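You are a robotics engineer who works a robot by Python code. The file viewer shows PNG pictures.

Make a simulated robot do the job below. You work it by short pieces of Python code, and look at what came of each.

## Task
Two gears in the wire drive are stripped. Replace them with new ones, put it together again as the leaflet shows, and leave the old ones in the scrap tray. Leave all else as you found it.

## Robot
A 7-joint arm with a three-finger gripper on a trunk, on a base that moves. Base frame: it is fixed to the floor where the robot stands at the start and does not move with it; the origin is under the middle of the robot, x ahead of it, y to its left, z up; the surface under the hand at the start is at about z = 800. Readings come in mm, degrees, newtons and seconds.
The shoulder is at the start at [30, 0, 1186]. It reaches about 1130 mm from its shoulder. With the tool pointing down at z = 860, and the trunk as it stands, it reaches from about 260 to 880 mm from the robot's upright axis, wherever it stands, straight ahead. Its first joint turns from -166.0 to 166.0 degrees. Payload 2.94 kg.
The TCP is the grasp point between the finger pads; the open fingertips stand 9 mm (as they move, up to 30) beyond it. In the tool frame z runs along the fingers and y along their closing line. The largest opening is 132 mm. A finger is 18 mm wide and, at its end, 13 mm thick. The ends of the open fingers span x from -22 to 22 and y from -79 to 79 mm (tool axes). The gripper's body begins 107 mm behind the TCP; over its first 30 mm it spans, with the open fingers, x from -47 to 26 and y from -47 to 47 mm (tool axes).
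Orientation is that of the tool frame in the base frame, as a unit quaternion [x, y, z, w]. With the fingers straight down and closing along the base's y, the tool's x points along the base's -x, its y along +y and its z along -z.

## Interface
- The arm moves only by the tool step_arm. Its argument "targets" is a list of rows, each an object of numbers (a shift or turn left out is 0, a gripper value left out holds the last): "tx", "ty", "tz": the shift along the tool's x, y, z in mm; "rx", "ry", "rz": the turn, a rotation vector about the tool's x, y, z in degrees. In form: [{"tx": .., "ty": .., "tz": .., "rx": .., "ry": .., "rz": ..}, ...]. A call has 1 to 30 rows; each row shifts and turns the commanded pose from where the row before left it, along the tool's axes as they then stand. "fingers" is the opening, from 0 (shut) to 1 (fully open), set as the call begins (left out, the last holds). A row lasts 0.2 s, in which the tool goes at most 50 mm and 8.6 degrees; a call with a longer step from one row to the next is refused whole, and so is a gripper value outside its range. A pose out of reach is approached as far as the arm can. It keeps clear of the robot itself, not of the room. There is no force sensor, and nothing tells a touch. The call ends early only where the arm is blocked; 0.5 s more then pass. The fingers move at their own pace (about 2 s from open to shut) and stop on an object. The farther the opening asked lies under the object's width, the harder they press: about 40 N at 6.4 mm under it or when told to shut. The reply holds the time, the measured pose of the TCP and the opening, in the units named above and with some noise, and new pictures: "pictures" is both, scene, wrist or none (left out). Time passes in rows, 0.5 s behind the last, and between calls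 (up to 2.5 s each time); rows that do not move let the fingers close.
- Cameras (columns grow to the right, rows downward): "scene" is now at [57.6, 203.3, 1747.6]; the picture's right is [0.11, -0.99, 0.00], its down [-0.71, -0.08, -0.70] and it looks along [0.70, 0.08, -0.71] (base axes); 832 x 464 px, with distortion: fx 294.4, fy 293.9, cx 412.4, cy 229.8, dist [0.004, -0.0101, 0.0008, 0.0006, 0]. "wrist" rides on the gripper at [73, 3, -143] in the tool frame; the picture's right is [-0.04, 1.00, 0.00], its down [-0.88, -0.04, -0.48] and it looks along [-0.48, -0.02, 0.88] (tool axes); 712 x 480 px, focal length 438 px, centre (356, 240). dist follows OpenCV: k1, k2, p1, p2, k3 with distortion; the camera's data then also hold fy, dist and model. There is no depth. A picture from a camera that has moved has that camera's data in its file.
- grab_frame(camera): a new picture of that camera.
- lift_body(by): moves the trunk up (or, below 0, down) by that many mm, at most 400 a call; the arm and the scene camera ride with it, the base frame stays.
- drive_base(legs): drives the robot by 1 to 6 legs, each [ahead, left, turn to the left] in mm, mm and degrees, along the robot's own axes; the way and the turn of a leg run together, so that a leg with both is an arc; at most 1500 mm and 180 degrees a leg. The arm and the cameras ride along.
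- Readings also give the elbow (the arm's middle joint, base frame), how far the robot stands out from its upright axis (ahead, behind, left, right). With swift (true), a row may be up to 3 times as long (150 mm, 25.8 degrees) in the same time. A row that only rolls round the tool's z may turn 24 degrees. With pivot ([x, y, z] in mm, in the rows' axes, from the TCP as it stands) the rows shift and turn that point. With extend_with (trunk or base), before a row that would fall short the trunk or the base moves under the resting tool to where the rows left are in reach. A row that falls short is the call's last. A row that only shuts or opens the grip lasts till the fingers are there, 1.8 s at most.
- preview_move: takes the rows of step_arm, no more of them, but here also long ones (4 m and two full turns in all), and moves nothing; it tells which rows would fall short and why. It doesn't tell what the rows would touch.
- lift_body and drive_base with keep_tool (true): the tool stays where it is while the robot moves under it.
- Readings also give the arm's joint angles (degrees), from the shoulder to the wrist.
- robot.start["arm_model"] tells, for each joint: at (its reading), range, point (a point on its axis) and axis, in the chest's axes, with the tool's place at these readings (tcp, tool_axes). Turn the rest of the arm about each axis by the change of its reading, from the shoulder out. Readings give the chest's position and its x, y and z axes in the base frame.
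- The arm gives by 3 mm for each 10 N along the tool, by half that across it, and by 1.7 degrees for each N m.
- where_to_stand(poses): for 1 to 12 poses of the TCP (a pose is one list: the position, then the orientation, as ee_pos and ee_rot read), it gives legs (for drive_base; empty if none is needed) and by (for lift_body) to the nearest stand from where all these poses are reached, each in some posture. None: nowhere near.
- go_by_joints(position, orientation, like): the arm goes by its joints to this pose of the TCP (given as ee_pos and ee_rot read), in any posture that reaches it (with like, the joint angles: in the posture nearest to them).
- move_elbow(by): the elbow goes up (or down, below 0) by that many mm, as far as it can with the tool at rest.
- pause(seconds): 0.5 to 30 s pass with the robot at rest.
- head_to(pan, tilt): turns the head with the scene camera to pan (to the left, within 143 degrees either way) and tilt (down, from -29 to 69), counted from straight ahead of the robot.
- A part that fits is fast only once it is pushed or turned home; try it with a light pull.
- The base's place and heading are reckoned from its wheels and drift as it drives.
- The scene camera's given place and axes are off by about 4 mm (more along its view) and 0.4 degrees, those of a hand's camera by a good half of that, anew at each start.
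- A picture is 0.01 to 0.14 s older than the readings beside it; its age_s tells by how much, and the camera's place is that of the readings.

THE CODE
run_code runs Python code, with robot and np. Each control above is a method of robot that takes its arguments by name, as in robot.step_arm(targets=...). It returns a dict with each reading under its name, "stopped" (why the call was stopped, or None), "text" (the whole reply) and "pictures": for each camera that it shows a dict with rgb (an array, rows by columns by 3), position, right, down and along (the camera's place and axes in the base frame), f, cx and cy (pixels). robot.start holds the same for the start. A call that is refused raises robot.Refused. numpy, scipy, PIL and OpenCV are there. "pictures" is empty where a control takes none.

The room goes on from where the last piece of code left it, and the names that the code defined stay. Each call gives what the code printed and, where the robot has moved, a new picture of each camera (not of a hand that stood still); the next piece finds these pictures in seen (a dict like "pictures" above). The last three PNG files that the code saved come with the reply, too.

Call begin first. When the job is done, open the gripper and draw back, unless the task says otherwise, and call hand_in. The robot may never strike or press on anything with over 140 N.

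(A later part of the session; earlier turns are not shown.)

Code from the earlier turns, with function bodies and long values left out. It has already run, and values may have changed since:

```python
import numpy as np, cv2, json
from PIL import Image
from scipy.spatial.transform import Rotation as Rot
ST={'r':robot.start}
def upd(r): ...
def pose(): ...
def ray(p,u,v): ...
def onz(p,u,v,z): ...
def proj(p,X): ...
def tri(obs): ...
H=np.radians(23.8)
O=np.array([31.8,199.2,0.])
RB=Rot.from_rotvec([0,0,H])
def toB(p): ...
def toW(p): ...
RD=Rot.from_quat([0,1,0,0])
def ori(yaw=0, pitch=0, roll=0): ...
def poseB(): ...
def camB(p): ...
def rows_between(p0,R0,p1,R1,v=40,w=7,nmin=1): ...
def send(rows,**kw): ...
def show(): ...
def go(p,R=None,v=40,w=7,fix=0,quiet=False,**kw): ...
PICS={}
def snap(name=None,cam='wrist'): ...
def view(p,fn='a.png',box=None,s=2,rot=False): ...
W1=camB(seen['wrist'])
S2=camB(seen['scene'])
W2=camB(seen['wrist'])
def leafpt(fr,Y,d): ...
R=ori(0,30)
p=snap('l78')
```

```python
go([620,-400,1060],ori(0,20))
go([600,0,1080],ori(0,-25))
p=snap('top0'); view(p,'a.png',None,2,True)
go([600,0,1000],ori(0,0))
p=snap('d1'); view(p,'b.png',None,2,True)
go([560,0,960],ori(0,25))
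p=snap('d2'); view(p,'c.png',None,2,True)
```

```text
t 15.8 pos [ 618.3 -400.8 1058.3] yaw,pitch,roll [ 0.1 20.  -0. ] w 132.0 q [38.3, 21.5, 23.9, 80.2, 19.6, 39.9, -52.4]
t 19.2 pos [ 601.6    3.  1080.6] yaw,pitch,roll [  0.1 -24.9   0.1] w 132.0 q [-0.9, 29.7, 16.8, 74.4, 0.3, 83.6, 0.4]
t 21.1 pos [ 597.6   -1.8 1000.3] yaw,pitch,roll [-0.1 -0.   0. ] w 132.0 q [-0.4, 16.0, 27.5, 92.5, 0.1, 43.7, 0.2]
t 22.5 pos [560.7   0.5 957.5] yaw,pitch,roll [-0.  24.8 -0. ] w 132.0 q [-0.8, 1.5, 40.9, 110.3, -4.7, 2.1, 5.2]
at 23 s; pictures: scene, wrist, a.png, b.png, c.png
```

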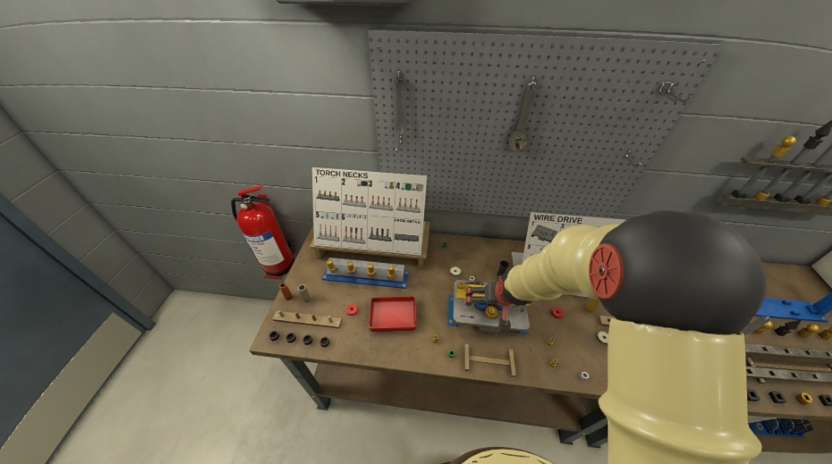

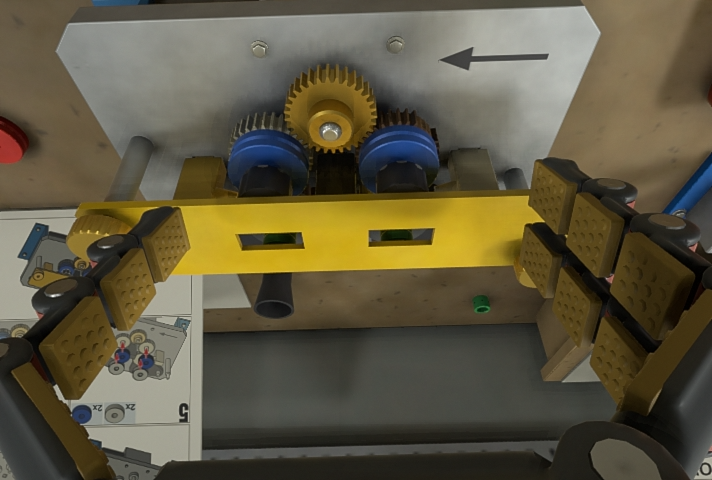

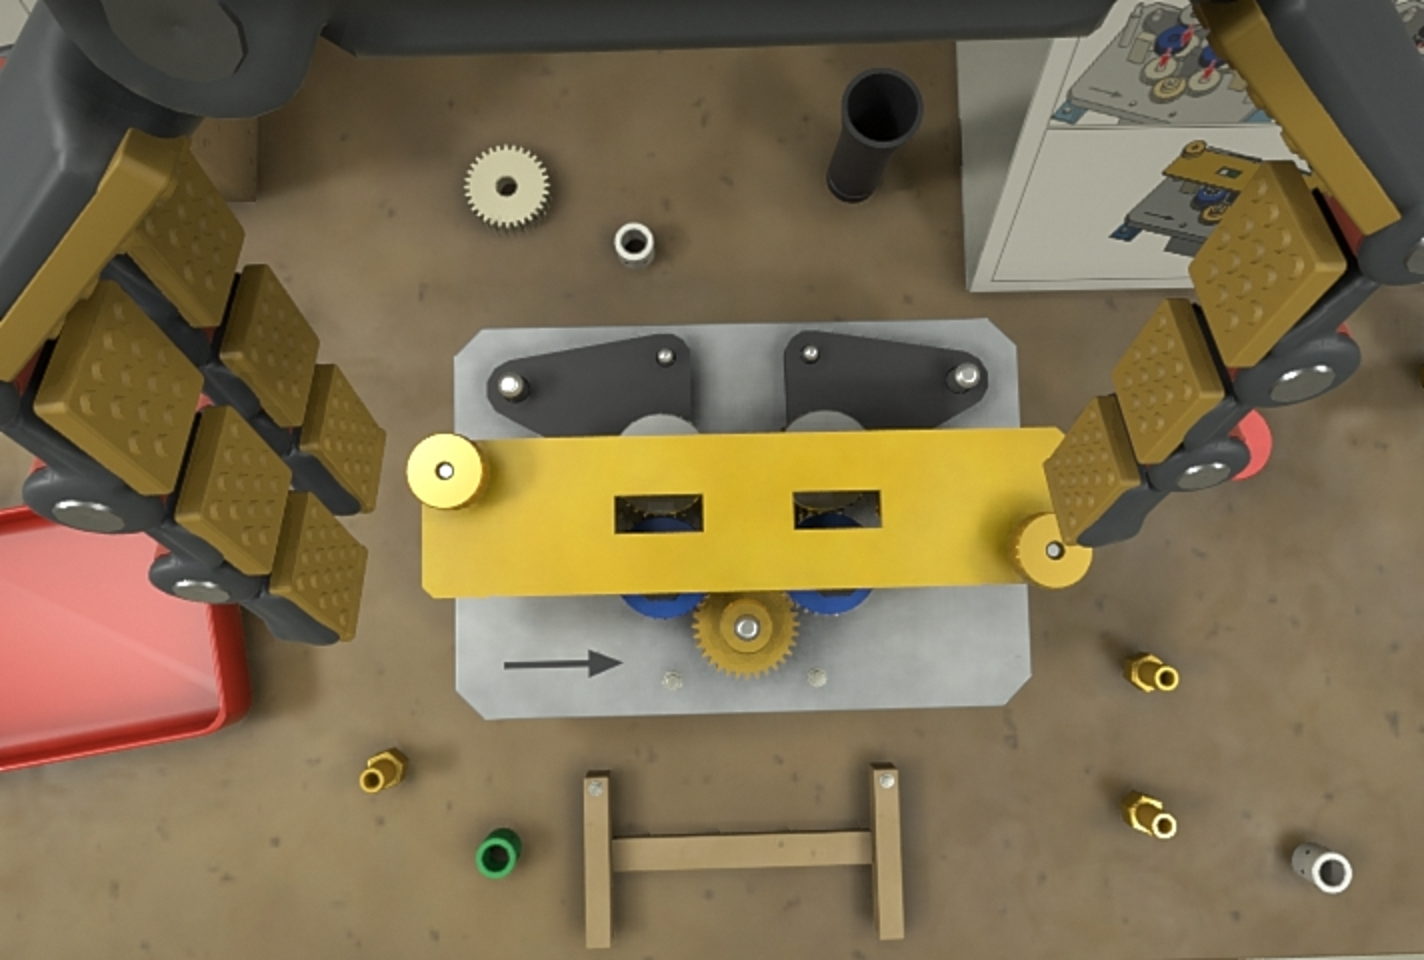

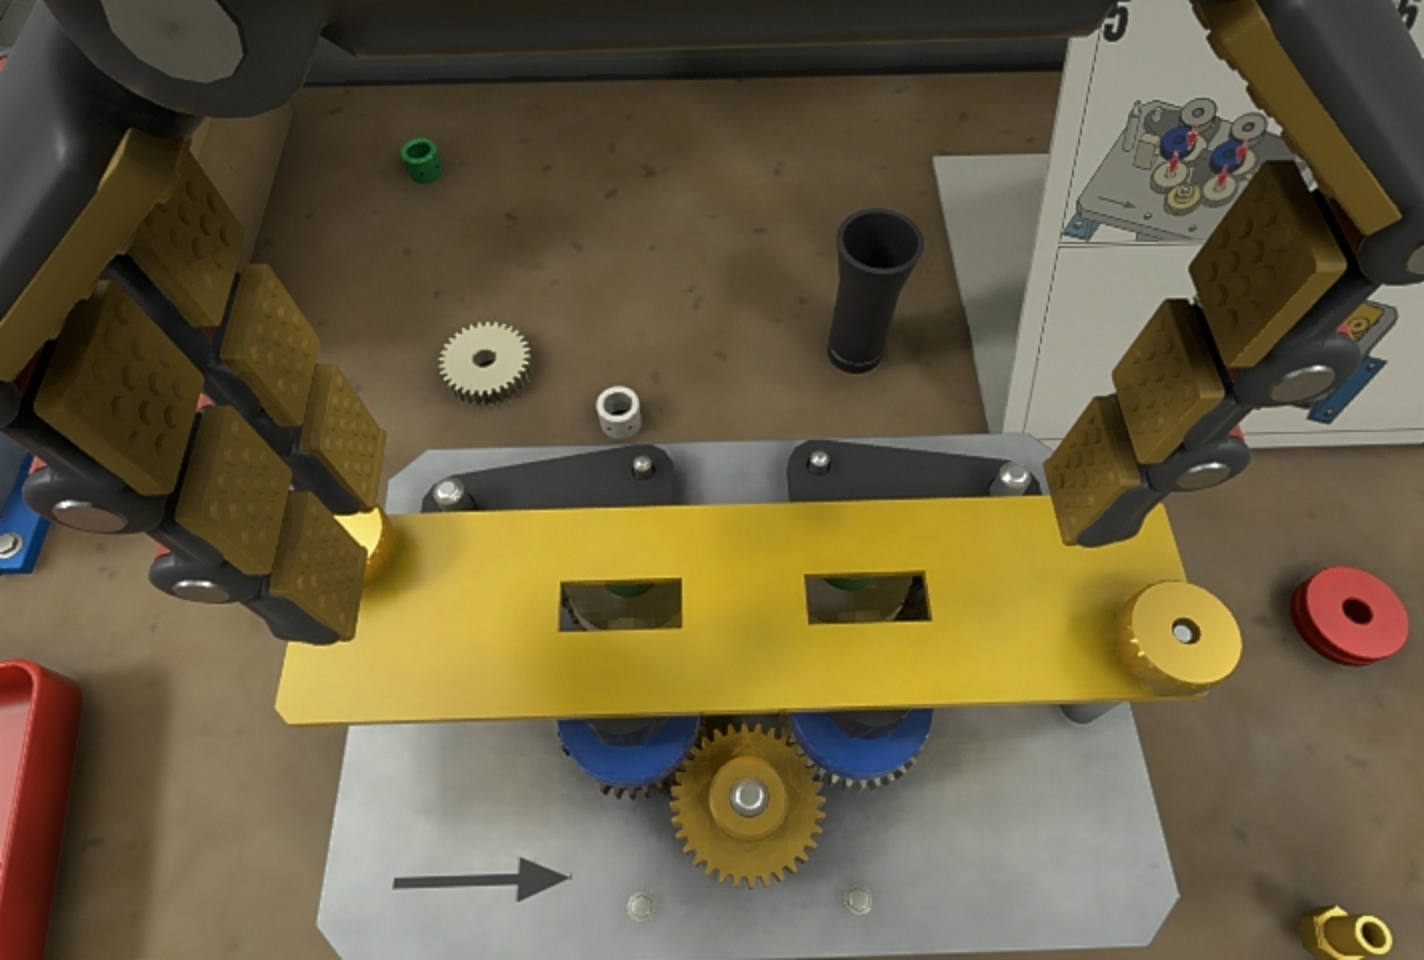

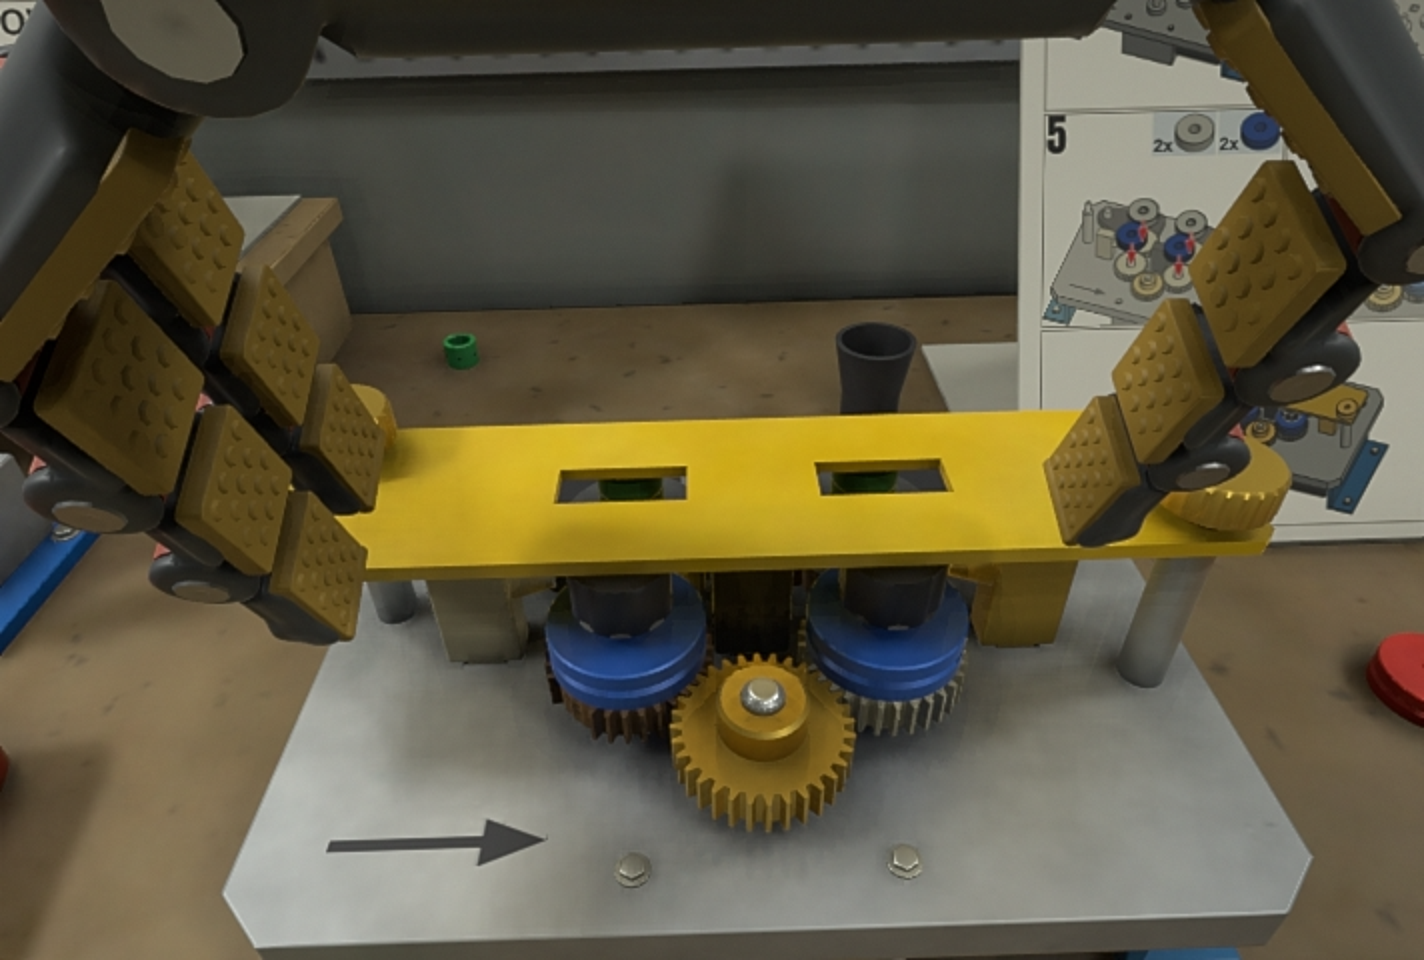

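```python
def r2(n,x,y,s=2): return (PICS[n],712-x/s-0.5,480-y/s-0.5)
F={
'pin':[('top0',747,628),('d1',749,795),('d2',762,690)],
'boltL':[('top0',672,680),('d1',641,905),('d2',632,867)],
'boltR':[('top0',817,677),('d1',858,898),('d2',905,857)],
'arrow':[('top0',623,662),('d1',572,877),('d2',548,839)],
'nutR':[('top0',1054,550),('d1',1186,630)],
'winL_fl':[('top0',615,534),('d1',558,632),('d2',554,503)],
'winL_br':[('top0',703,493),('d1',682,577),('d2',687,465)],
'winR_fr':[('top0',882,527),('d1',931,620),('d2',953,491)],
'winR_bl':[('top0',793,491),('d1',804,574),('d2',815,462)],
'gear1':[('top0',507,186),('d1',484,358)],
'white':[('top0',634,240),('d1',619,403)],
'black':[('top0',882,106),('d1',880,240),('d2',875,341)],
'pivL':[('top0',510,385),('d1',447,490)],
'pivR':[('top0',967,375),('d1',1014,474)],
}
for k,o in F.items(): print(k,tri([r2(*x) for x in o]))
P=[];
for i in range(10):
    p=snap(); P.append(np.r_[p['tcp'][0],np.degrees((p['tcp'][1]*ori(0,25).inv()).as_rotvec()),p['position'],ST['r']['width']])
np.set_printoptions(precision=2,suppress=True,linewidth=150)
print(np.array(P)); print(robot.grab_frame(camera='wrist').keys())
```

```text
pin (array([559.2, -10.3, 906.8]), [0.8, 0.46, 0.44])
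boltL (array([536.3,  19.4, 878.4]), [0.54, 0.41, 0.17])
boltR (array([535.3, -39.5, 878.9]), [0.86, 0.45, 0.47])
arrow (array([544.3,  38.7, 877.5]), [0.22, 0.33, 0.17])
nutR (array([ 585.6, -114.6,  943.1]), [0.63, 0.63])
winL_fl (array([596.4,  35.9, 931.4]), [0.59, 0.61, 0.11])
winL_br (array([609.8,   4.4, 931.2]), [0.7, 0.58, 0.2])
winR_fr (array([595.4, -58.1, 931. ]), [1.11, 0.7, 0.53])
winR_bl (array([609.3, -27.3, 930.9]), [0.94, 0.69, 0.34])
gear1 (array([775.3,  96.5, 805.9]), [0.59, 0.59])
white (array([743.5,  32.6, 811.2]), [0.3, 0.3])
black (array([777.4, -79.8, 873.6]), [1.03, 0.58, 0.67])
pivL (array([657.5,  79. , 894.8]), [0.55, 0.55])
pivR (array([ 655.4, -103.7,  893.7]), [0.9, 0.9])
[[ 560.68    0.48  957.5    -0.02    0.23   -0.06  434.73    3.13 1057.5   132.  ]
 [ 560.68    0.48  957.5    -0.02    0.23   -0.06  434.73    3.13 1057.5   132.  ]
 [ 560.68    0.48  957.5    -0.02    0.23   -0.06  434.73    3.13 1057.5   132.  ]
 [ 560.68    0.48  957.5    -0.02    0.23   -0.06  434.73    3.13 1057.5   132.  ]
 [ 560.68    0.48  957.5    -0.02    0.23   -0.06  434.73    3.13 1057.5   132.  ]
 [ 560.68    0.48  957.5    -0.02    0.23   -0.06  434.73    3.13 1057.5   132.  ]
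 [ 560.68    0.48  957.5    -0.02    0.23   -0.06  434.73    3.13 1057.5   132.  ]
 [ 560.68    0.48  957.5    -0.02    0.23   -0.06  434.73    3.13 1057.5   132.  ]
 [ 560.68    0.48  957.5    -0.02    0.23   -0.06  434.73    3.13 1057.5   132.  ]
 [ 560.68    0.48  957.5    -0.02    0.23   -0.06  434.73    3.13 1057.5   132.  ]]
dict_keys(['stopped', 'text', 'taken', 'pictures'])
at 23 s; pictures: none, as the robot has not moved
```

```python
r=robot.grab_frame(camera='wrist'); print(r['text'], r['taken'])
P=[]
for i in range(8):
    r=upd(robot.pause(seconds=0.5)); p=snap()
    a,R=poseB()
    P.append(np.r_[a,np.degrees((R*ori(0,25).inv()).as_rotvec()),p['position'],p['along']*100,r['width']])
print(np.array(P)); print(r['text'])
```

```text
taken 
[[ 559.      1.88  958.6     0.06    0.18    0.1   433.06    2.56 1058.7    80.32   -2.    -59.54  132.  ]
 [ 559.09    1.84  958.6     0.06    0.18    0.1   433.15    2.52 1058.7    80.32   -2.01  -59.54  132.  ]
 [ 559.09    1.84  958.6     0.06    0.18    0.1   433.15    2.52 1058.7    80.32   -2.01  -59.55  132.  ]
 [ 559.09    1.84  958.6     0.06    0.18    0.1   433.15    2.52 1058.7    80.32   -2.01  -59.55  132.  ]
 [ 559.09    1.84  958.6     0.06    0.18    0.1   433.15    2.52 1058.7    80.31   -2.01  -59.55  132.  ]
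 [ 559.09    1.84  958.6     0.06    0.18    0.1   433.15    2.52 1058.7    80.32   -2.01  -59.55  132.  ]
 [ 559.09    1.84  958.6     0.06    0.18    0.1   433.15    2.52 1058.7    80.31   -2.01  -59.55  132.  ]
 [ 559.09    1.84  958.6     0.06    0.18    0.1   433.15    2.52 1058.7    80.32   -2.01  -59.55  132.  ]]
clock: 26.6
ee_pos: [542.6, 426.5, 958.6]
ee_rot: [-0.202, 0.955, 0.045, 0.21]
width: 132.0
joint angles: [-0.8, 1.5, 40.8, 110.4, -4.7, 2.2, 5.1]
elbow: [228.4, 281.0, 1550.8]
trunk travel left (down, up): [-255.0, 285.0]
robot x, y, heading: [31.7, 199.0, 23.8]
stands out: [584.0, 287.0, 283.0, 273.0]
chest position: [36.6, 197.2, 1189.6]
chest axes: [[0.917, 0.3988, -0.0037], [-0.3988, 0.917, -0.001], [0.003, 0.0024, 1.0]]
head pan, tilt: [6.5, 45.1]
at 27 s; pictures: scene, wrist
```

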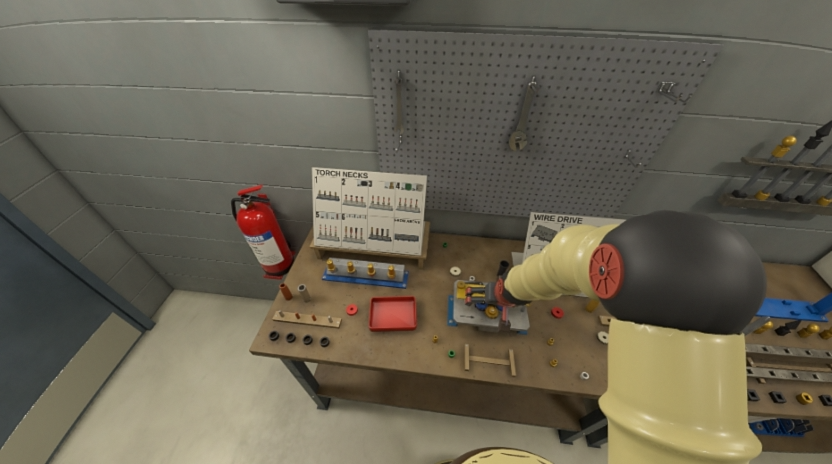

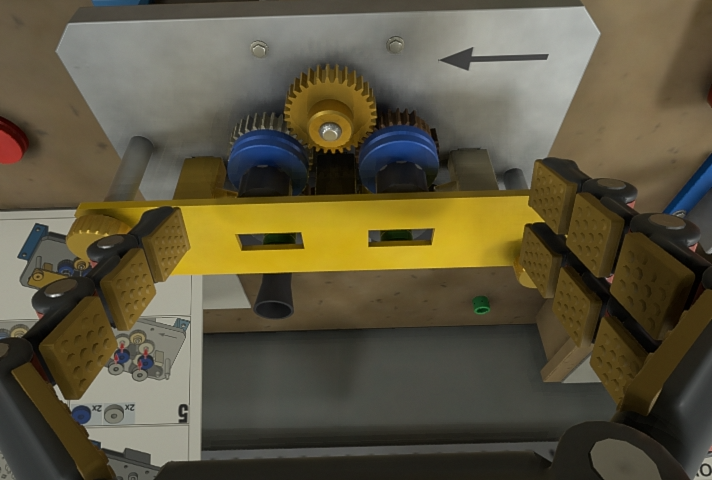

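```python
CMD={'p':np.array([559.9,1.1,958.0]),'R':Rot.from_rotvec(np.radians([0.02,0.2,0.02]))*ori(0,25),'f':1.0}
LOG=[]
def dev():
    p,R=poseB(); return p-CMD['p'], np.degrees((R*CMD['R'].inv()).as_rotvec())
def show():
    r=ST['r']; e=(CMD['R']*RD.inv()).as_euler('ZYX',degrees=True); d,a=dev()
    print('t',r['clock'],'cmd',CMD['p'].round(1),np.array([e[0],-e[1],e[2]]).round(1),'dev',d.round(1),a.round(1),'w',r['width'],'q',r['joint angles'],'trunk',r['trunk travel left (down, up)'][0])
class Stop(Exception): pass
def go(p=None,R=None,v=40,w=7,f=None,quiet=False,hold=0,d=None,**kw):
    p0,R0=CMD['p'],CMD['R']
    p=p0.copy() if p is None else np.array(p,float)
    if d is not None: p=p+np.array(d,float)
    if R is None: R=R0
    rows=rows_between(p0,R0,p,R,v,w)+[{'tx':0}]*hold
    if f is not None: kw['fingers']=float(np.clip(f/132,0,1)); CMD['f']=f
    r=send(rows,**kw)
    CMD['p'],CMD['R']=p,R
    if r['stopped']:
        CMD['p'],CMD['R']=poseB(); print(r['text']); raise Stop(r['stopped'])
    LOG.append((p.copy(),R,*poseB()))
    if not quiet: show()
    return r
def grip(f,hold=0,quiet=False):
    CMD['f']=f
    r=upd(robot.step_arm(targets=[{'tx':0}]*(1+hold),fingers=float(np.clip(f/132,0,1))))
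    if r['stopped']: print('STOPPED',r['stopped'])
    if not quiet: show()
    return r
def snap(name=None,cam='wrist'):
    r=robot.grab_frame(camera=cam)
    p=camB(r['pictures'][cam])
    p['tcp']=poseB(); p['cmd']=(CMD['p'].copy(),CMD['R']); p['w']=ST['r']['width']
    if name: PICS[name]=p
    return p
views=[([600,0,1030],0,0),([600,0,1030],45,0),([600,0,1030],90,0),([620,0,1030],135,0),([600,0,1060],90,-20),([600,0,1030],0,-20),([600,0,1030],-45,0),([600,0,1030],-90,0),([620,0,1030],-135,0),([600,0,1060],-90,-20),([560,40,1000],-20,10),([560,-60,1000],20,10),([600,0,1090],0,0)]
go([570,0,1030],ori(0,10))
for i,(p,y,pt) in enumerate(views):
    go(p,ori(y,pt),hold=2); snap('c%d'%i)
def sheet(ns,fn='a.png',cols=2,s=1,box=None,rot=False):
    ims=[]
    for n in ns:
        im=Image.fromarray(PICS[n]['rgb'])
        if box: im=im.crop(box)
        im=im.resize((int(im.width*s),int(im.height*s)),Image.BICUBIC)
        ims.append(im.rotate(180) if rot else im)
    w,h=ims[0].size; S=Image.new('RGB',(w*cols,h*((len(ims)+cols-1)//cols)))
    for i,im in enumerate(ims): S.paste(im,(w*(i%cols),h*(i//cols)))
    S.save(fn)
sheet(['c%d'%i for i in range(0,6)],'a.png'); sheet(['c%d'%i for i in range(6,12)],'b.png')
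```

```text
t 27.6 cmd [ 570.    0. 1030.] [ 0. 10.  0.] dev [-0.3 -2.1  0.9] [-0.1 -0.2  0.2] w 132.0 q [-0.4, 4.9, 30.6, 102.8, 0.2, 31.3, -0.3] trunk -255.0
t 28.8 cmd [ 600.    0. 1030.] [ 0. -0.  0.] dev [-0.4 -2.2  1.6] [-0.3  0.1  0.3] w 132.0 q [-0.5, 14.0, 26.4, 91.9, -0.4, 47.4, 0.2] trunk -254.0
t 30.7 cmd [ 600.    0. 1030.] [45. -0.  0.] dev [-1.1 -2.7  2.7] [-0.1 -0.1  0.4] w 132.0 q [-0.4, 13.8, 26.5, 91.9, -0.1, 47.4, -45.1] trunk -254.0
t 32.6 cmd [ 600.    0. 1030.] [90. -0.  0.] dev [-0.5 -2.7  1.3] [-0.4 -0.3  0.2] w 132.0 q [-0.6, 13.7, 26.7, 91.9, -0.4, 47.2, -89.6] trunk -254.0
t 34.5 cmd [ 620.    0. 1030.] [135.  -0.   0.] dev [-0.5 -2.1  3.1] [-0.2 -0.1  0.2] w 132.0 q [-0.5, 16.4, 25.8, 88.6, -0.3, 48.9, -134.9] trunk -254.0
t 36.7 cmd [ 600.    0. 1060.] [ 90. -20.  -0.] dev [-0.  -2.6  4.7] [ 0.1 -0.3  0. ] w 132.0 q [-9.6, 13.0, 27.5, 89.3, -24.2, 55.4, -66.0] trunk -254.0
t 39.9 cmd [ 600.    0. 1030.] [  0. -20.   0.] dev [-1.3 -2.8  2.2] [-0.1 -0.2 -0.1] w 132.0 q [-0.4, 26.0, 24.5, 76.0, -0.1, 72.9, 0.2] trunk -254.0
t 42.0 cmd [ 600.    0. 1030.] [-45.  -0.   0.] dev [-0.  -3.1  1.6] [0.  0.  0.2] w 132.0 q [-0.3, 11.8, 30.7, 89.1, 0.1, 48.0, 44.8] trunk -254.0
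t 43.9 cmd [ 600.    0. 1030.] [-90.  -0.   0.] dev [-1.8 -1.4  2.3] [-0.5 -0.1  0.3] w 132.0 q [-0.6, 11.7, 30.7, 89.2, -0.4, 48.2, 90.4] trunk -254.0
t 45.8 cmd [ 620.    0. 1030.] [-135.   -0.    0.] dev [ 0.2 -1.9  0.2] [-0.2  0.1  0. ] w 132.0 q [-0.5, 14.6, 29.7, 85.9, -0.2, 49.5, 135.3] trunk -254.0
t 48.2 cmd [ 600.    0. 1060.] [-90. -20.   0.] dev [-0.4 -2.2  2.4] [-0.1 -0.4  0.1] w 132.0 q [8.8, 11.0, 31.4, 87.0, 24.1, 55.8, 66.2] trunk -254.0
t 51.0 cmd [ 560.   40. 1000.] [-20.  10.   0.] dev [-1.6 -2.2  2.9] [-0.  -0.1  0.1] w 132.0 q [-7.1, 1.4, 39.6, 98.4, -8.7, 31.6, 33.8] trunk -254.0
t 52.9 cmd [ 560.  -60. 1000.] [20. 10.  0.] dev [-1.3 -0.6  2.6] [-0.3 -0.2  0.1] w 132.0 q [8.3, 1.9, 39.2, 98.2, 8.8, 31.8, -35.9] trunk -254.0
t 54.9 cmd [ 600.    0. 1090.] [ 0. -0.  0.] dev [-2.6 -2.5  2.5] [-0.3 -0.4  0.2] w 132.0 q [-0.5, 7.9, 29.3, 87.7, -0.3, 54.6, 0.2] trunk -254.0
at 55 s; pictures: scene, wrist, a.png, b.png
```

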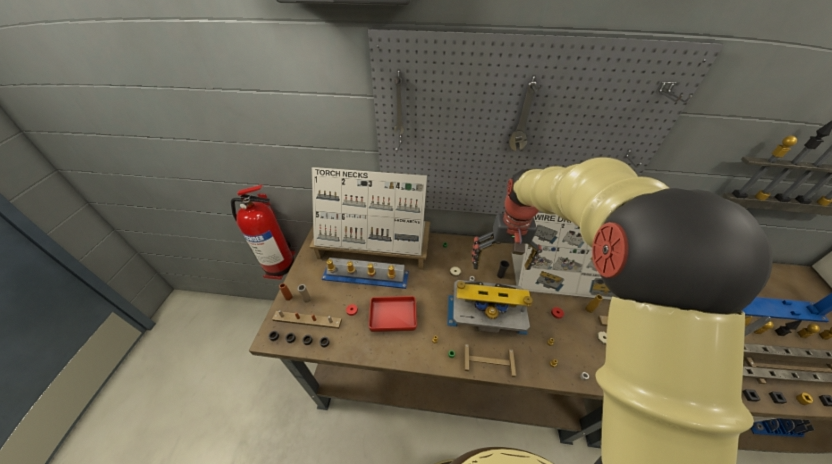

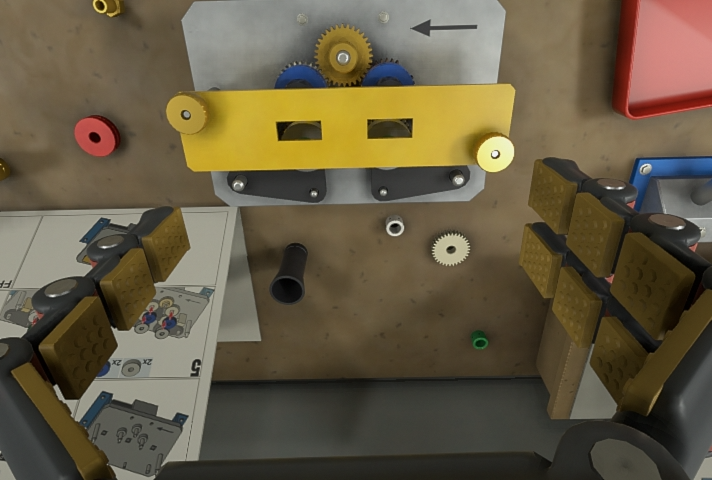

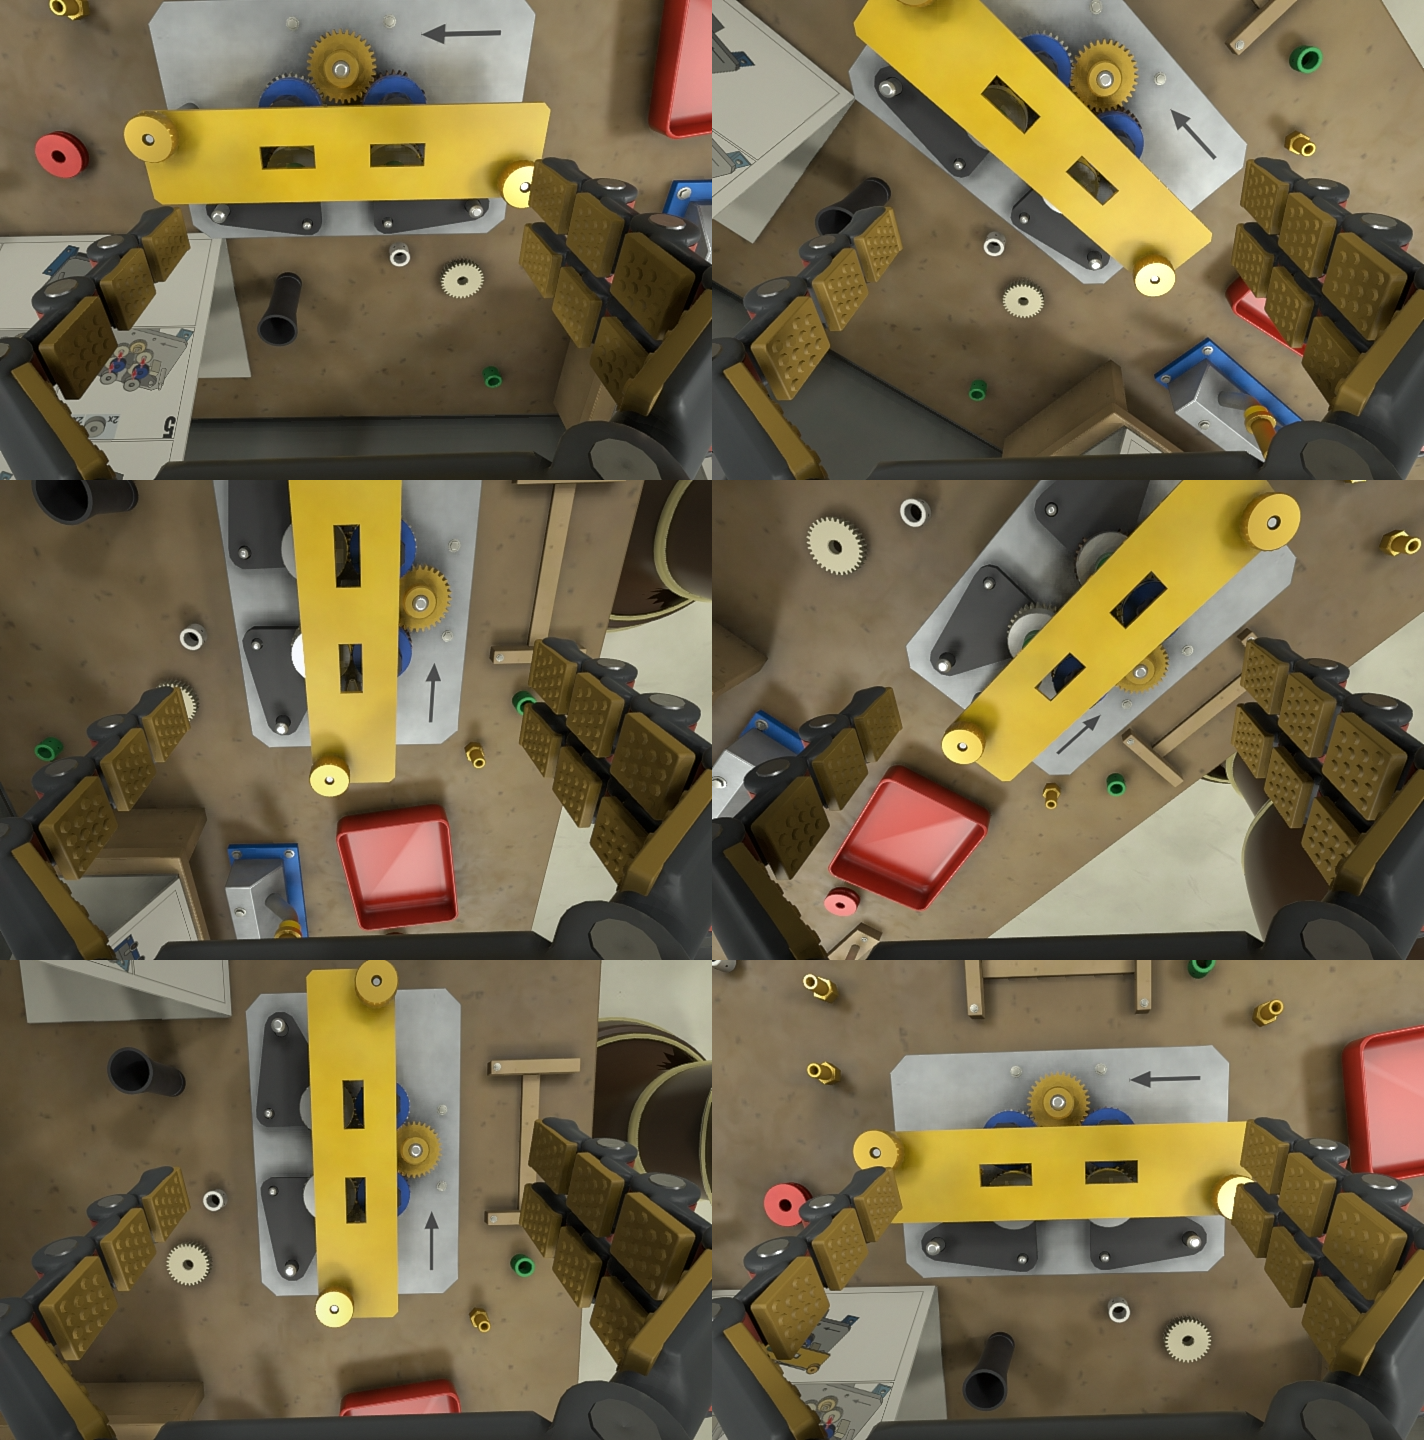

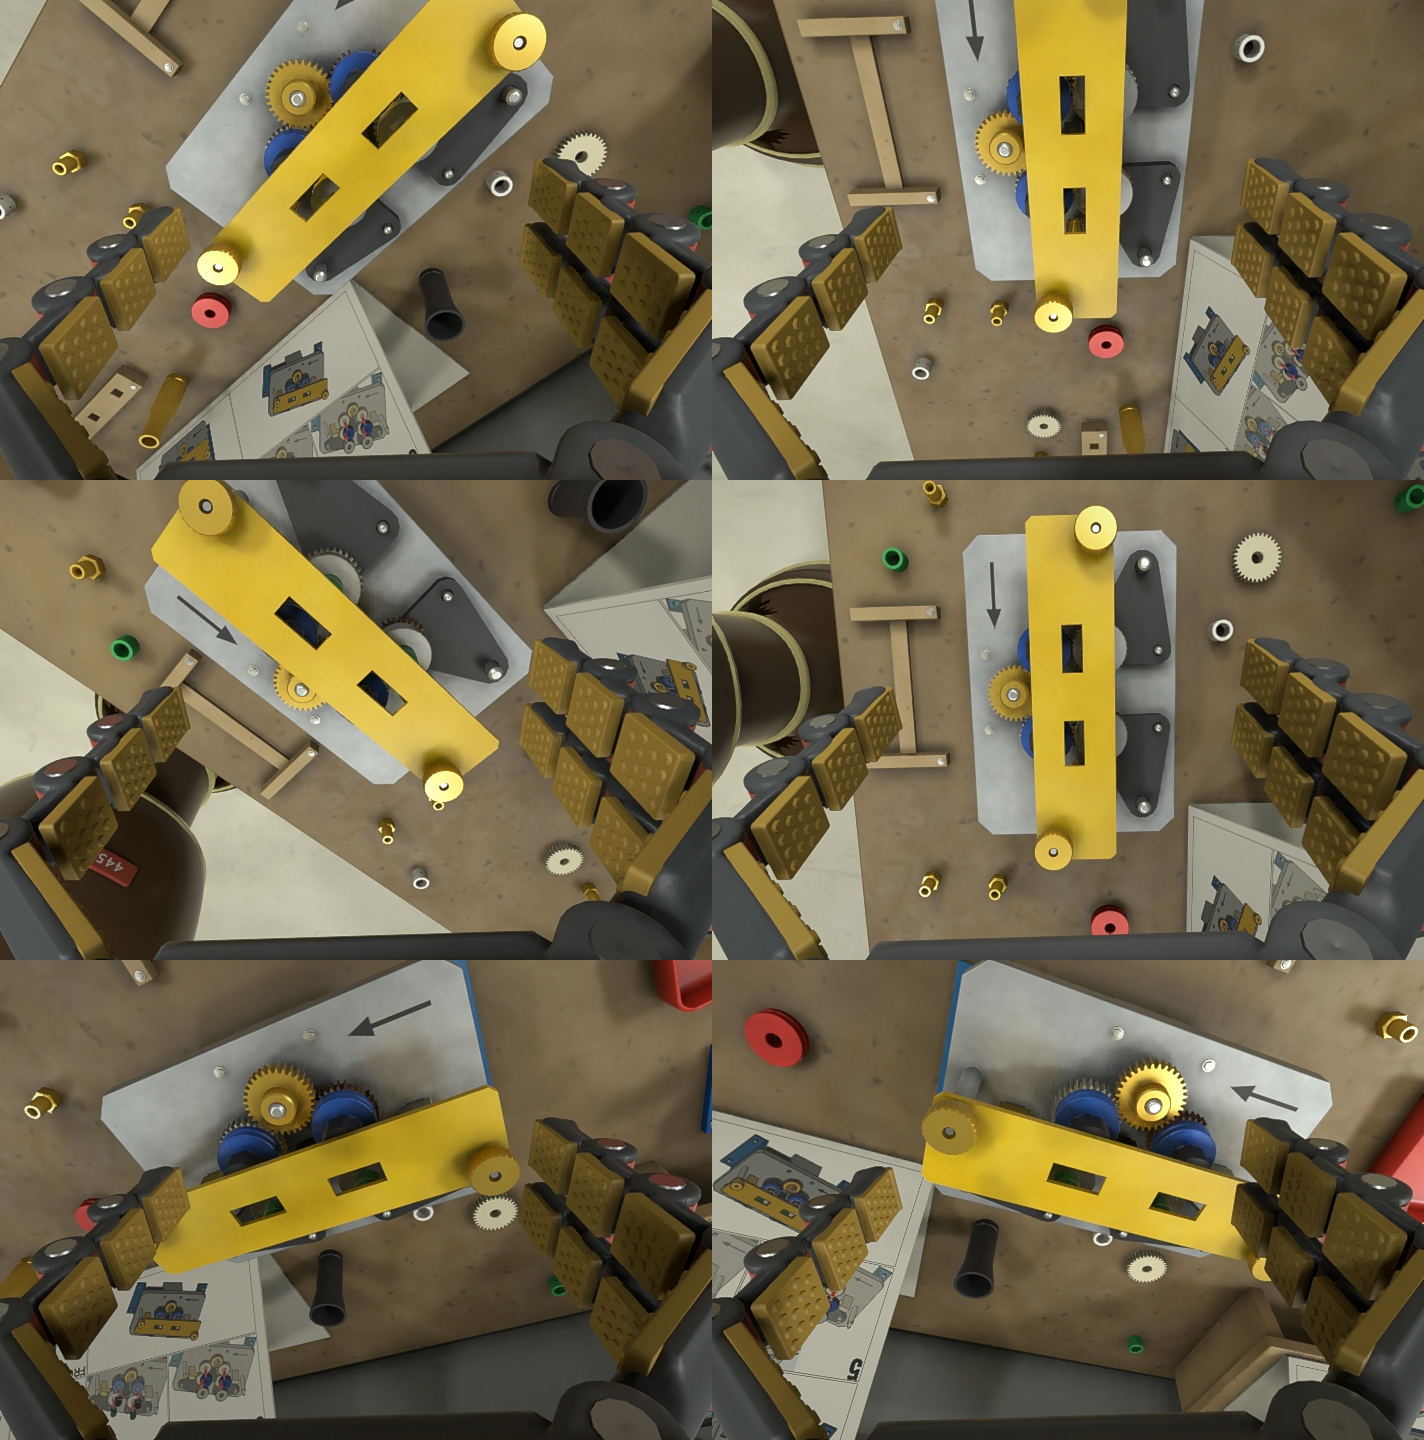

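```python
from scipy.optimize import least_squares
Image.fromarray(PICS['c8']['rgb']).crop((260,40,480,220)).resize((1100,900),Image.BICUBIC).save('a.png')
Image.fromarray(PICS['c3']['rgb']).crop((260,20,480,220)).resize((1100,1000),Image.BICUBIC).save('b.png')
Image.fromarray(PICS['c7']['rgb']).crop((460,140,712,480)).resize((756,1020),Image.BICUBIC).save('c.png')
# nominal hand-eye
def he_of(p):
    t,R=p['tcp']; Rc=np.stack([p['right'],p['down'],p['along']],1)
    return R.inv().apply(p['position']-t), R.inv()*Rot.from_matrix(Rc)
hs=[he_of(PICS['c%d'%i]) for i in range(13)]
HE0=(np.mean([h[0] for h in hs],0),Rot.concatenate([h[1] for h in hs]).mean())
print(HE0[0],np.std([h[0] for h in hs],0),HE0[1].as_matrix())
mask=np.full((480,712),255,np.uint8)
cv2.fillPoly(mask,[np.array([(0,320),(25,280),(85,235),(140,200),(190,200),(197,255),(150,325),(95,400),(125,455),(540,440),(600,400),(515,280),(515,150),(580,150),(650,175),(712,215),(712,480),(0,480)])],0)
sift=cv2.SIFT_create(contrastThreshold=0.012)
names=['c%d'%i for i in range(13)]
KP={}
for n in names:
    g=cv2.cvtColor(PICS[n]['rgb'],cv2.COLOR_RGB2GRAY)
    k,d=sift.detectAndCompute(g,mask); KP[n]=(np.array([x.pt for x in k])-0.25,d,np.array([x.size for x in k]))
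print([len(KP[n][0]) for n in names])
```

```text
[  72.4     2.87 -143.9 ] [0.72 0.89 0.6 ] [[-0.04 -0.88 -0.48]
 [ 1.   -0.04 -0.02]
 [ 0.   -0.48  0.88]]
[579, 727, 545, 568, 524, 536, 709, 620, 578, 518, 676, 751, 609]
at 55 s; pictures: a.png, b.png, c.png
```

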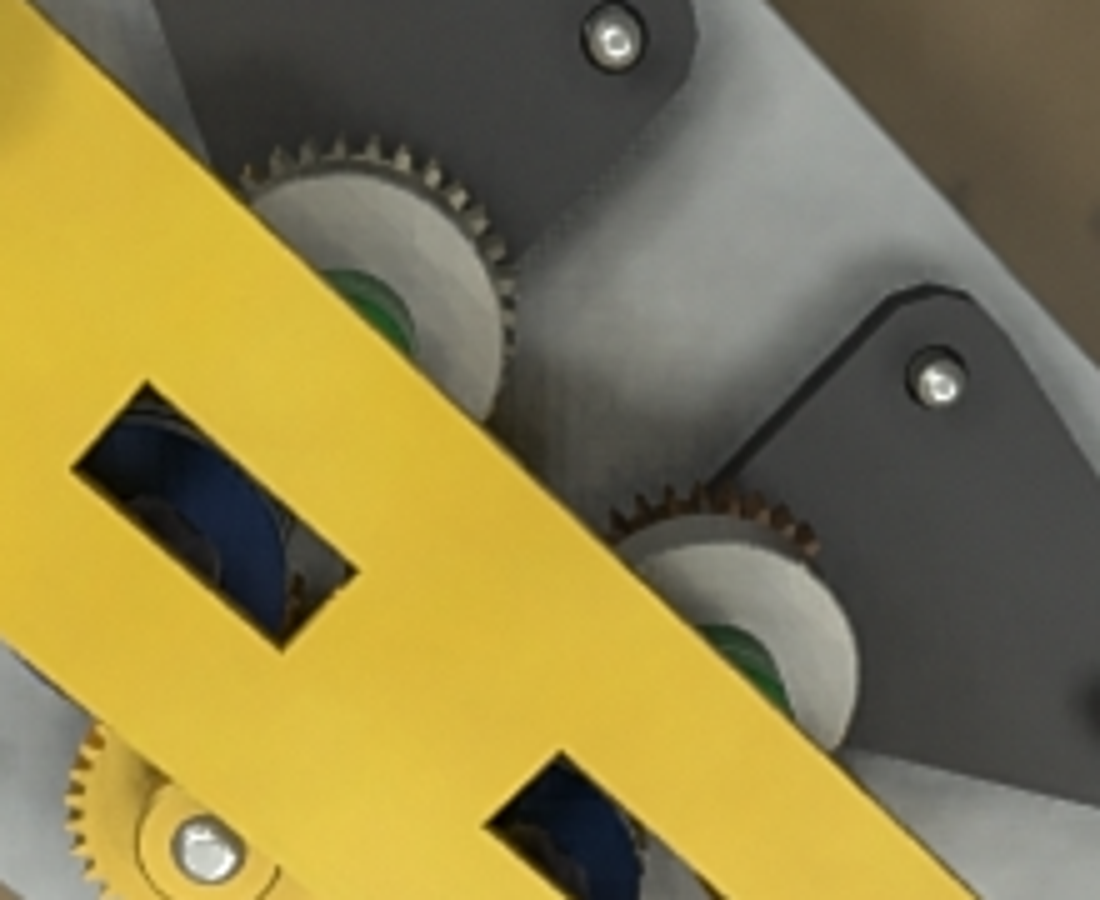

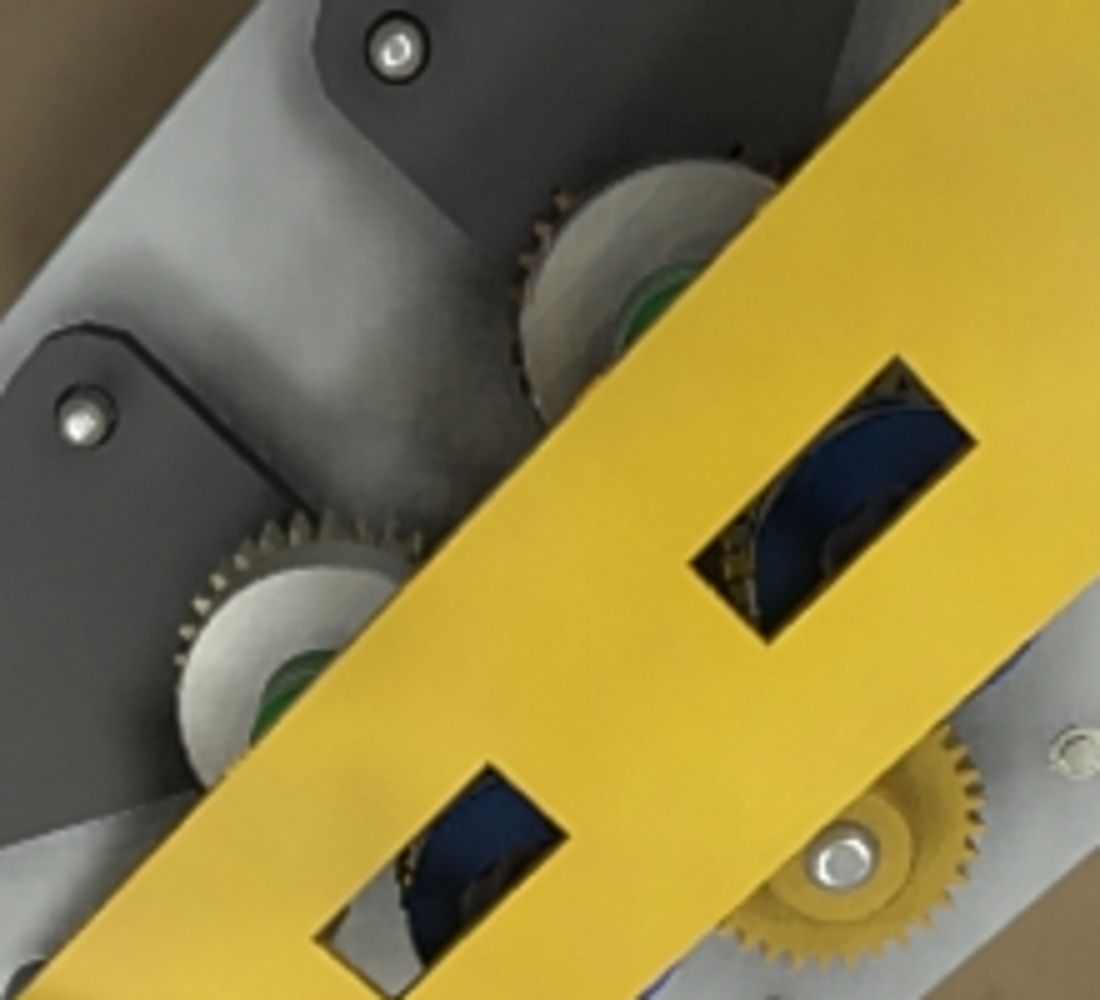

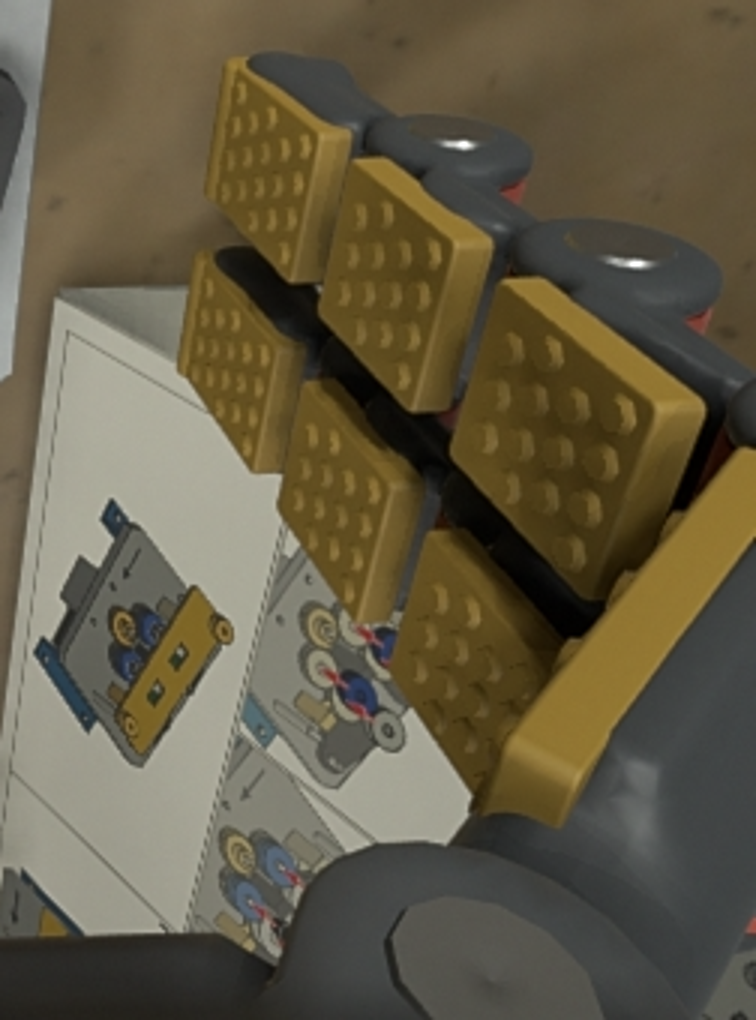

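```python
import itertools, scipy.sparse as sp
bf=cv2.BFMatcher()
par={}
def find(a):
    while par.setdefault(a,a)!=a: a=par[a]
    return a
cnt=0
for a,b in itertools.combinations(names,2):
    m=bf.knnMatch(KP[a][1],KP[b][1],k=2)
    for x,y in m:
        if x.distance<0.8*y.distance and KP[a][2][x.queryIdx]<14:
            X,e=tri([(PICS[a],*KP[a][0][x.queryIdx]),(PICS[b],*KP[b][0][x.trainIdx])])
            if e[0]<2.5 and 780<X[2]<960:
                par[find((a,tuple(KP[a][0][x.queryIdx])))]=find((b,tuple(KP[b][0][x.trainIdx]))); cnt+=1
tr={}
for k in list(par): tr.setdefault(find(k),[]).append(k)
tracks=[t for t in tr.values() if len(t)>=3 and len({x[0] for x in t})==len(t)]
X0=[];T=[]
for t in tracks:
    X,e=tri([(PICS[n],*uv) for n,uv in t])
    if max(e)<5: X0.append(X);T.append(t)
X0=np.array(X0); print(cnt,len(T),[sum(any(x[0]==n for x in t) for t in T) for n in names])
oi=np.array([names.index(n) for t in T for n,uv in t]); oj=np.array([j for j,t in enumerate(T) for _ in t]); ouv=np.array([uv for t in T for n,uv in t])
nv=len(names)
def ba(src):
    tp=np.array([PICS[n][src][0] for n in names]); tR=Rot.concatenate([PICS[n][src][1] for n in names])
    def res(x):
        ht=HE0[0]+x[:3]; hR=HE0[1]*Rot.from_rotvec(np.radians(x[3:6])); f=438.1+x[6]
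        dv=x[7:7+6*nv].reshape(nv,6); X=X0+x[7+6*nv:].reshape(-1,3)
        R=Rot.from_rotvec(np.radians(dv[:,3:]))*tR; c=tp+dv[:,:3]+R.apply(ht); Rc=(R*hR).as_matrix()
        q=np.einsum('nij,ni->nj',Rc[oi],X[oj]-c[oi])
        e=(np.array([355.5,239.5])+f*q[:,:2]/q[:,2:]-ouv)/0.4
        n=np.linalg.norm(e,axis=1,keepdims=True); e=e*np.sqrt(np.log1p(n**2)/np.maximum(n**2,1e-12))
        return np.r_[e.ravel(),(dv/np.array([.7,.7,.7,.15,.15,.15])).ravel(),x[:3]/3,x[3:6]/0.4,x[6]/1]
    N=7+6*nv+3*len(T)
    s=least_squares(res,np.zeros(N),max_nfev=60)
    x=s.x; print(src,'cost',s.cost,'he',x[:7]); print(x[7:7+6*nv].reshape(nv,6))
    return x
import time;t0=time.time()
xc=ba('cmd'); xt=ba('tcp'); print(time.time()-t0)
```

```text
3756 288 [122, 104, 79, 47, 104, 127, 110, 96, 66, 112, 91, 71, 118]
cmd cost 491.1599909245525 he [ 1.86  0.04 -1.42 -0.03  0.22 -0.03 -0.21]
[[-0.4   0.01  0.23 -0.11  0.16  0.15]
 [-0.22 -0.06  0.16  0.06  0.08  0.25]
 [-0.09  0.64 -0.23 -0.17 -0.04  0.08]
 [ 0.26 -0.18  0.23 -0.11  0.07  0.17]
 [ 0.57  0.15  0.86  0.19 -0.2   0.01]
 [ 0.16 -0.74 -0.   -0.05 -0.07 -0.21]
 [ 0.57 -0.89 -0.49  0.16  0.02 -0.09]
 [-0.51 -0.01  0.27 -0.15  0.11 -0.03]
 [ 0.39 -0.1  -1.53 -0.01  0.14 -0.17]
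 [ 0.49  0.01 -0.23  0.09 -0.19 -0.07]
 [-0.3   0.1   0.59  0.13  0.03 -0.06]
 [-0.16  1.03  0.13 -0.   -0.01 -0.03]
 [-0.76  0.03  0.02 -0.07 -0.14  0.02]]
tcp cost 474.5752064974477 he [ 1.36  0.41 -1.58  0.01  0.13  0.19 -0.29]
[[-1.07 -0.07  0.9   0.03 -0.08 -0.01]
 [-0.04  0.04 -0.22 -0.01  0.04  0.  ]
 [-0.22  0.71  0.73  0.06  0.03  0.06]
 [ 0.48 -0.51 -0.38 -0.05  0.05  0.11]
 [-0.08  0.14 -1.34 -0.06  0.01  0.13]
 [ 0.37 -0.32  0.24 -0.07 -0.03  0.06]
 [-0.41  0.03  0.24 -0.03 -0.11 -0.14]
 [ 0.39 -0.28  0.18  0.11  0.04 -0.14]
 [-0.1  -0.07  0.48  0.04  0.02 -0.04]
 [-0.04  0.47 -0.17  0.01 -0.02  0.02]
 [ 0.26  0.08 -0.17 -0.07 -0.01 -0.01]
 [ 0.03 -0.58 -0.22  0.03  0.02 -0.02]
 [ 0.43  0.36 -0.26  0.05  0.06 -0.02]]
231.3026885986328
at 55 s; pictures: none, as the robot has not moved
```

```python
x=xt
HE=(HE0[0]+x[:3],HE0[1]*Rot.from_rotvec(np.radians(x[3:6])))
dv=x[7:7+6*nv].reshape(nv,6)
A=[];B=[];C=[]
for i,n in enumerate(names):
    p=PICS[n]; t,R=p['tcp']; Rt=Rot.from_rotvec(np.radians(dv[i,3:]))*R; tt=t+dv[i,:3]
    Rc=Rot.from_matrix(np.stack([p['right'],p['down'],p['along']],1))
    A.append(np.r_[Rt.inv().apply(p['position']-tt),np.degrees(((Rt*HE[1]).inv()*Rc).as_rotvec())])
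    B.append(np.r_[tt-p['cmd'][0],np.degrees((Rt*p['cmd'][1].inv()).as_rotvec())])
    C.append(np.r_[t-p['cmd'][0],np.degrees((R*p['cmd'][1].inv()).as_rotvec())])
for M in(A,B,C): print(np.mean(M,0),np.std(M,0))
print(np.array(A)); print(np.array(B)); print(HE[0])
```

```text
[  72.39    2.87 -143.9    -0.01   -0.13   -0.2 ] [0.73 0.8  0.76 0.05 0.06 0.08]
[-0.88 -2.25  2.32 -0.19 -0.16  0.16] [0.63 0.52 0.59 0.13 0.14 0.13]
[-0.88 -2.25  2.32 -0.19 -0.16  0.16] [0.78 0.62 1.02 0.17 0.15 0.14]
[[  71.36    2.68 -143.03    0.05   -0.13   -0.23]
 [  73.61    1.83 -144.91   -0.03   -0.24   -0.11]
 [  71.58    2.25 -142.88   -0.05   -0.15   -0.05]
 [  72.3     4.62 -144.67   -0.06   -0.16   -0.12]
 [  73.23    2.65 -144.87    0.06   -0.2    -0.27]
 [  72.94    2.84 -143.14   -0.03   -0.15   -0.27]
 [  71.54    2.8  -143.68    0.08   -0.01   -0.31]
 [  71.86    2.54 -144.02   -0.04   -0.08   -0.25]
 [  72.92    3.94 -143.98    0.05   -0.03   -0.25]
 [  72.7     3.38 -144.     -0.04   -0.17   -0.22]
 [  73.12    3.2  -142.77   -0.01   -0.1    -0.1 ]
 [  71.57    1.43 -143.73   -0.01   -0.08   -0.16]
 [  72.36    3.12 -145.01   -0.06   -0.13   -0.21]]
[[-1.49 -2.32  2.5  -0.31 -0.01  0.32]
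 [-1.1  -2.68  2.48 -0.11 -0.09  0.42]
 [-0.7  -1.95  2.03 -0.33 -0.22  0.25]
 [-0.07 -2.56  2.72 -0.27 -0.08  0.33]
 [-0.12 -2.49  3.36  0.07 -0.29  0.17]
 [-0.96 -3.15  2.44 -0.16 -0.24 -0.06]
 [-0.43 -3.05  1.84 -0.03 -0.11  0.08]
 [-1.41 -1.71  2.48 -0.39 -0.02  0.14]
 [ 0.06 -2.    0.68 -0.21  0.09 -0.03]
 [-0.46 -1.78  2.23 -0.1  -0.41  0.09]
 [-1.32 -2.16  2.73 -0.11 -0.1   0.1 ]
 [-1.22 -1.21  2.38 -0.28 -0.22  0.11]
 [-2.17 -2.13  2.24 -0.27 -0.35  0.19]]
[  73.76    3.28 -145.48]
at 55 s; pictures: none, as the robot has not moved
```

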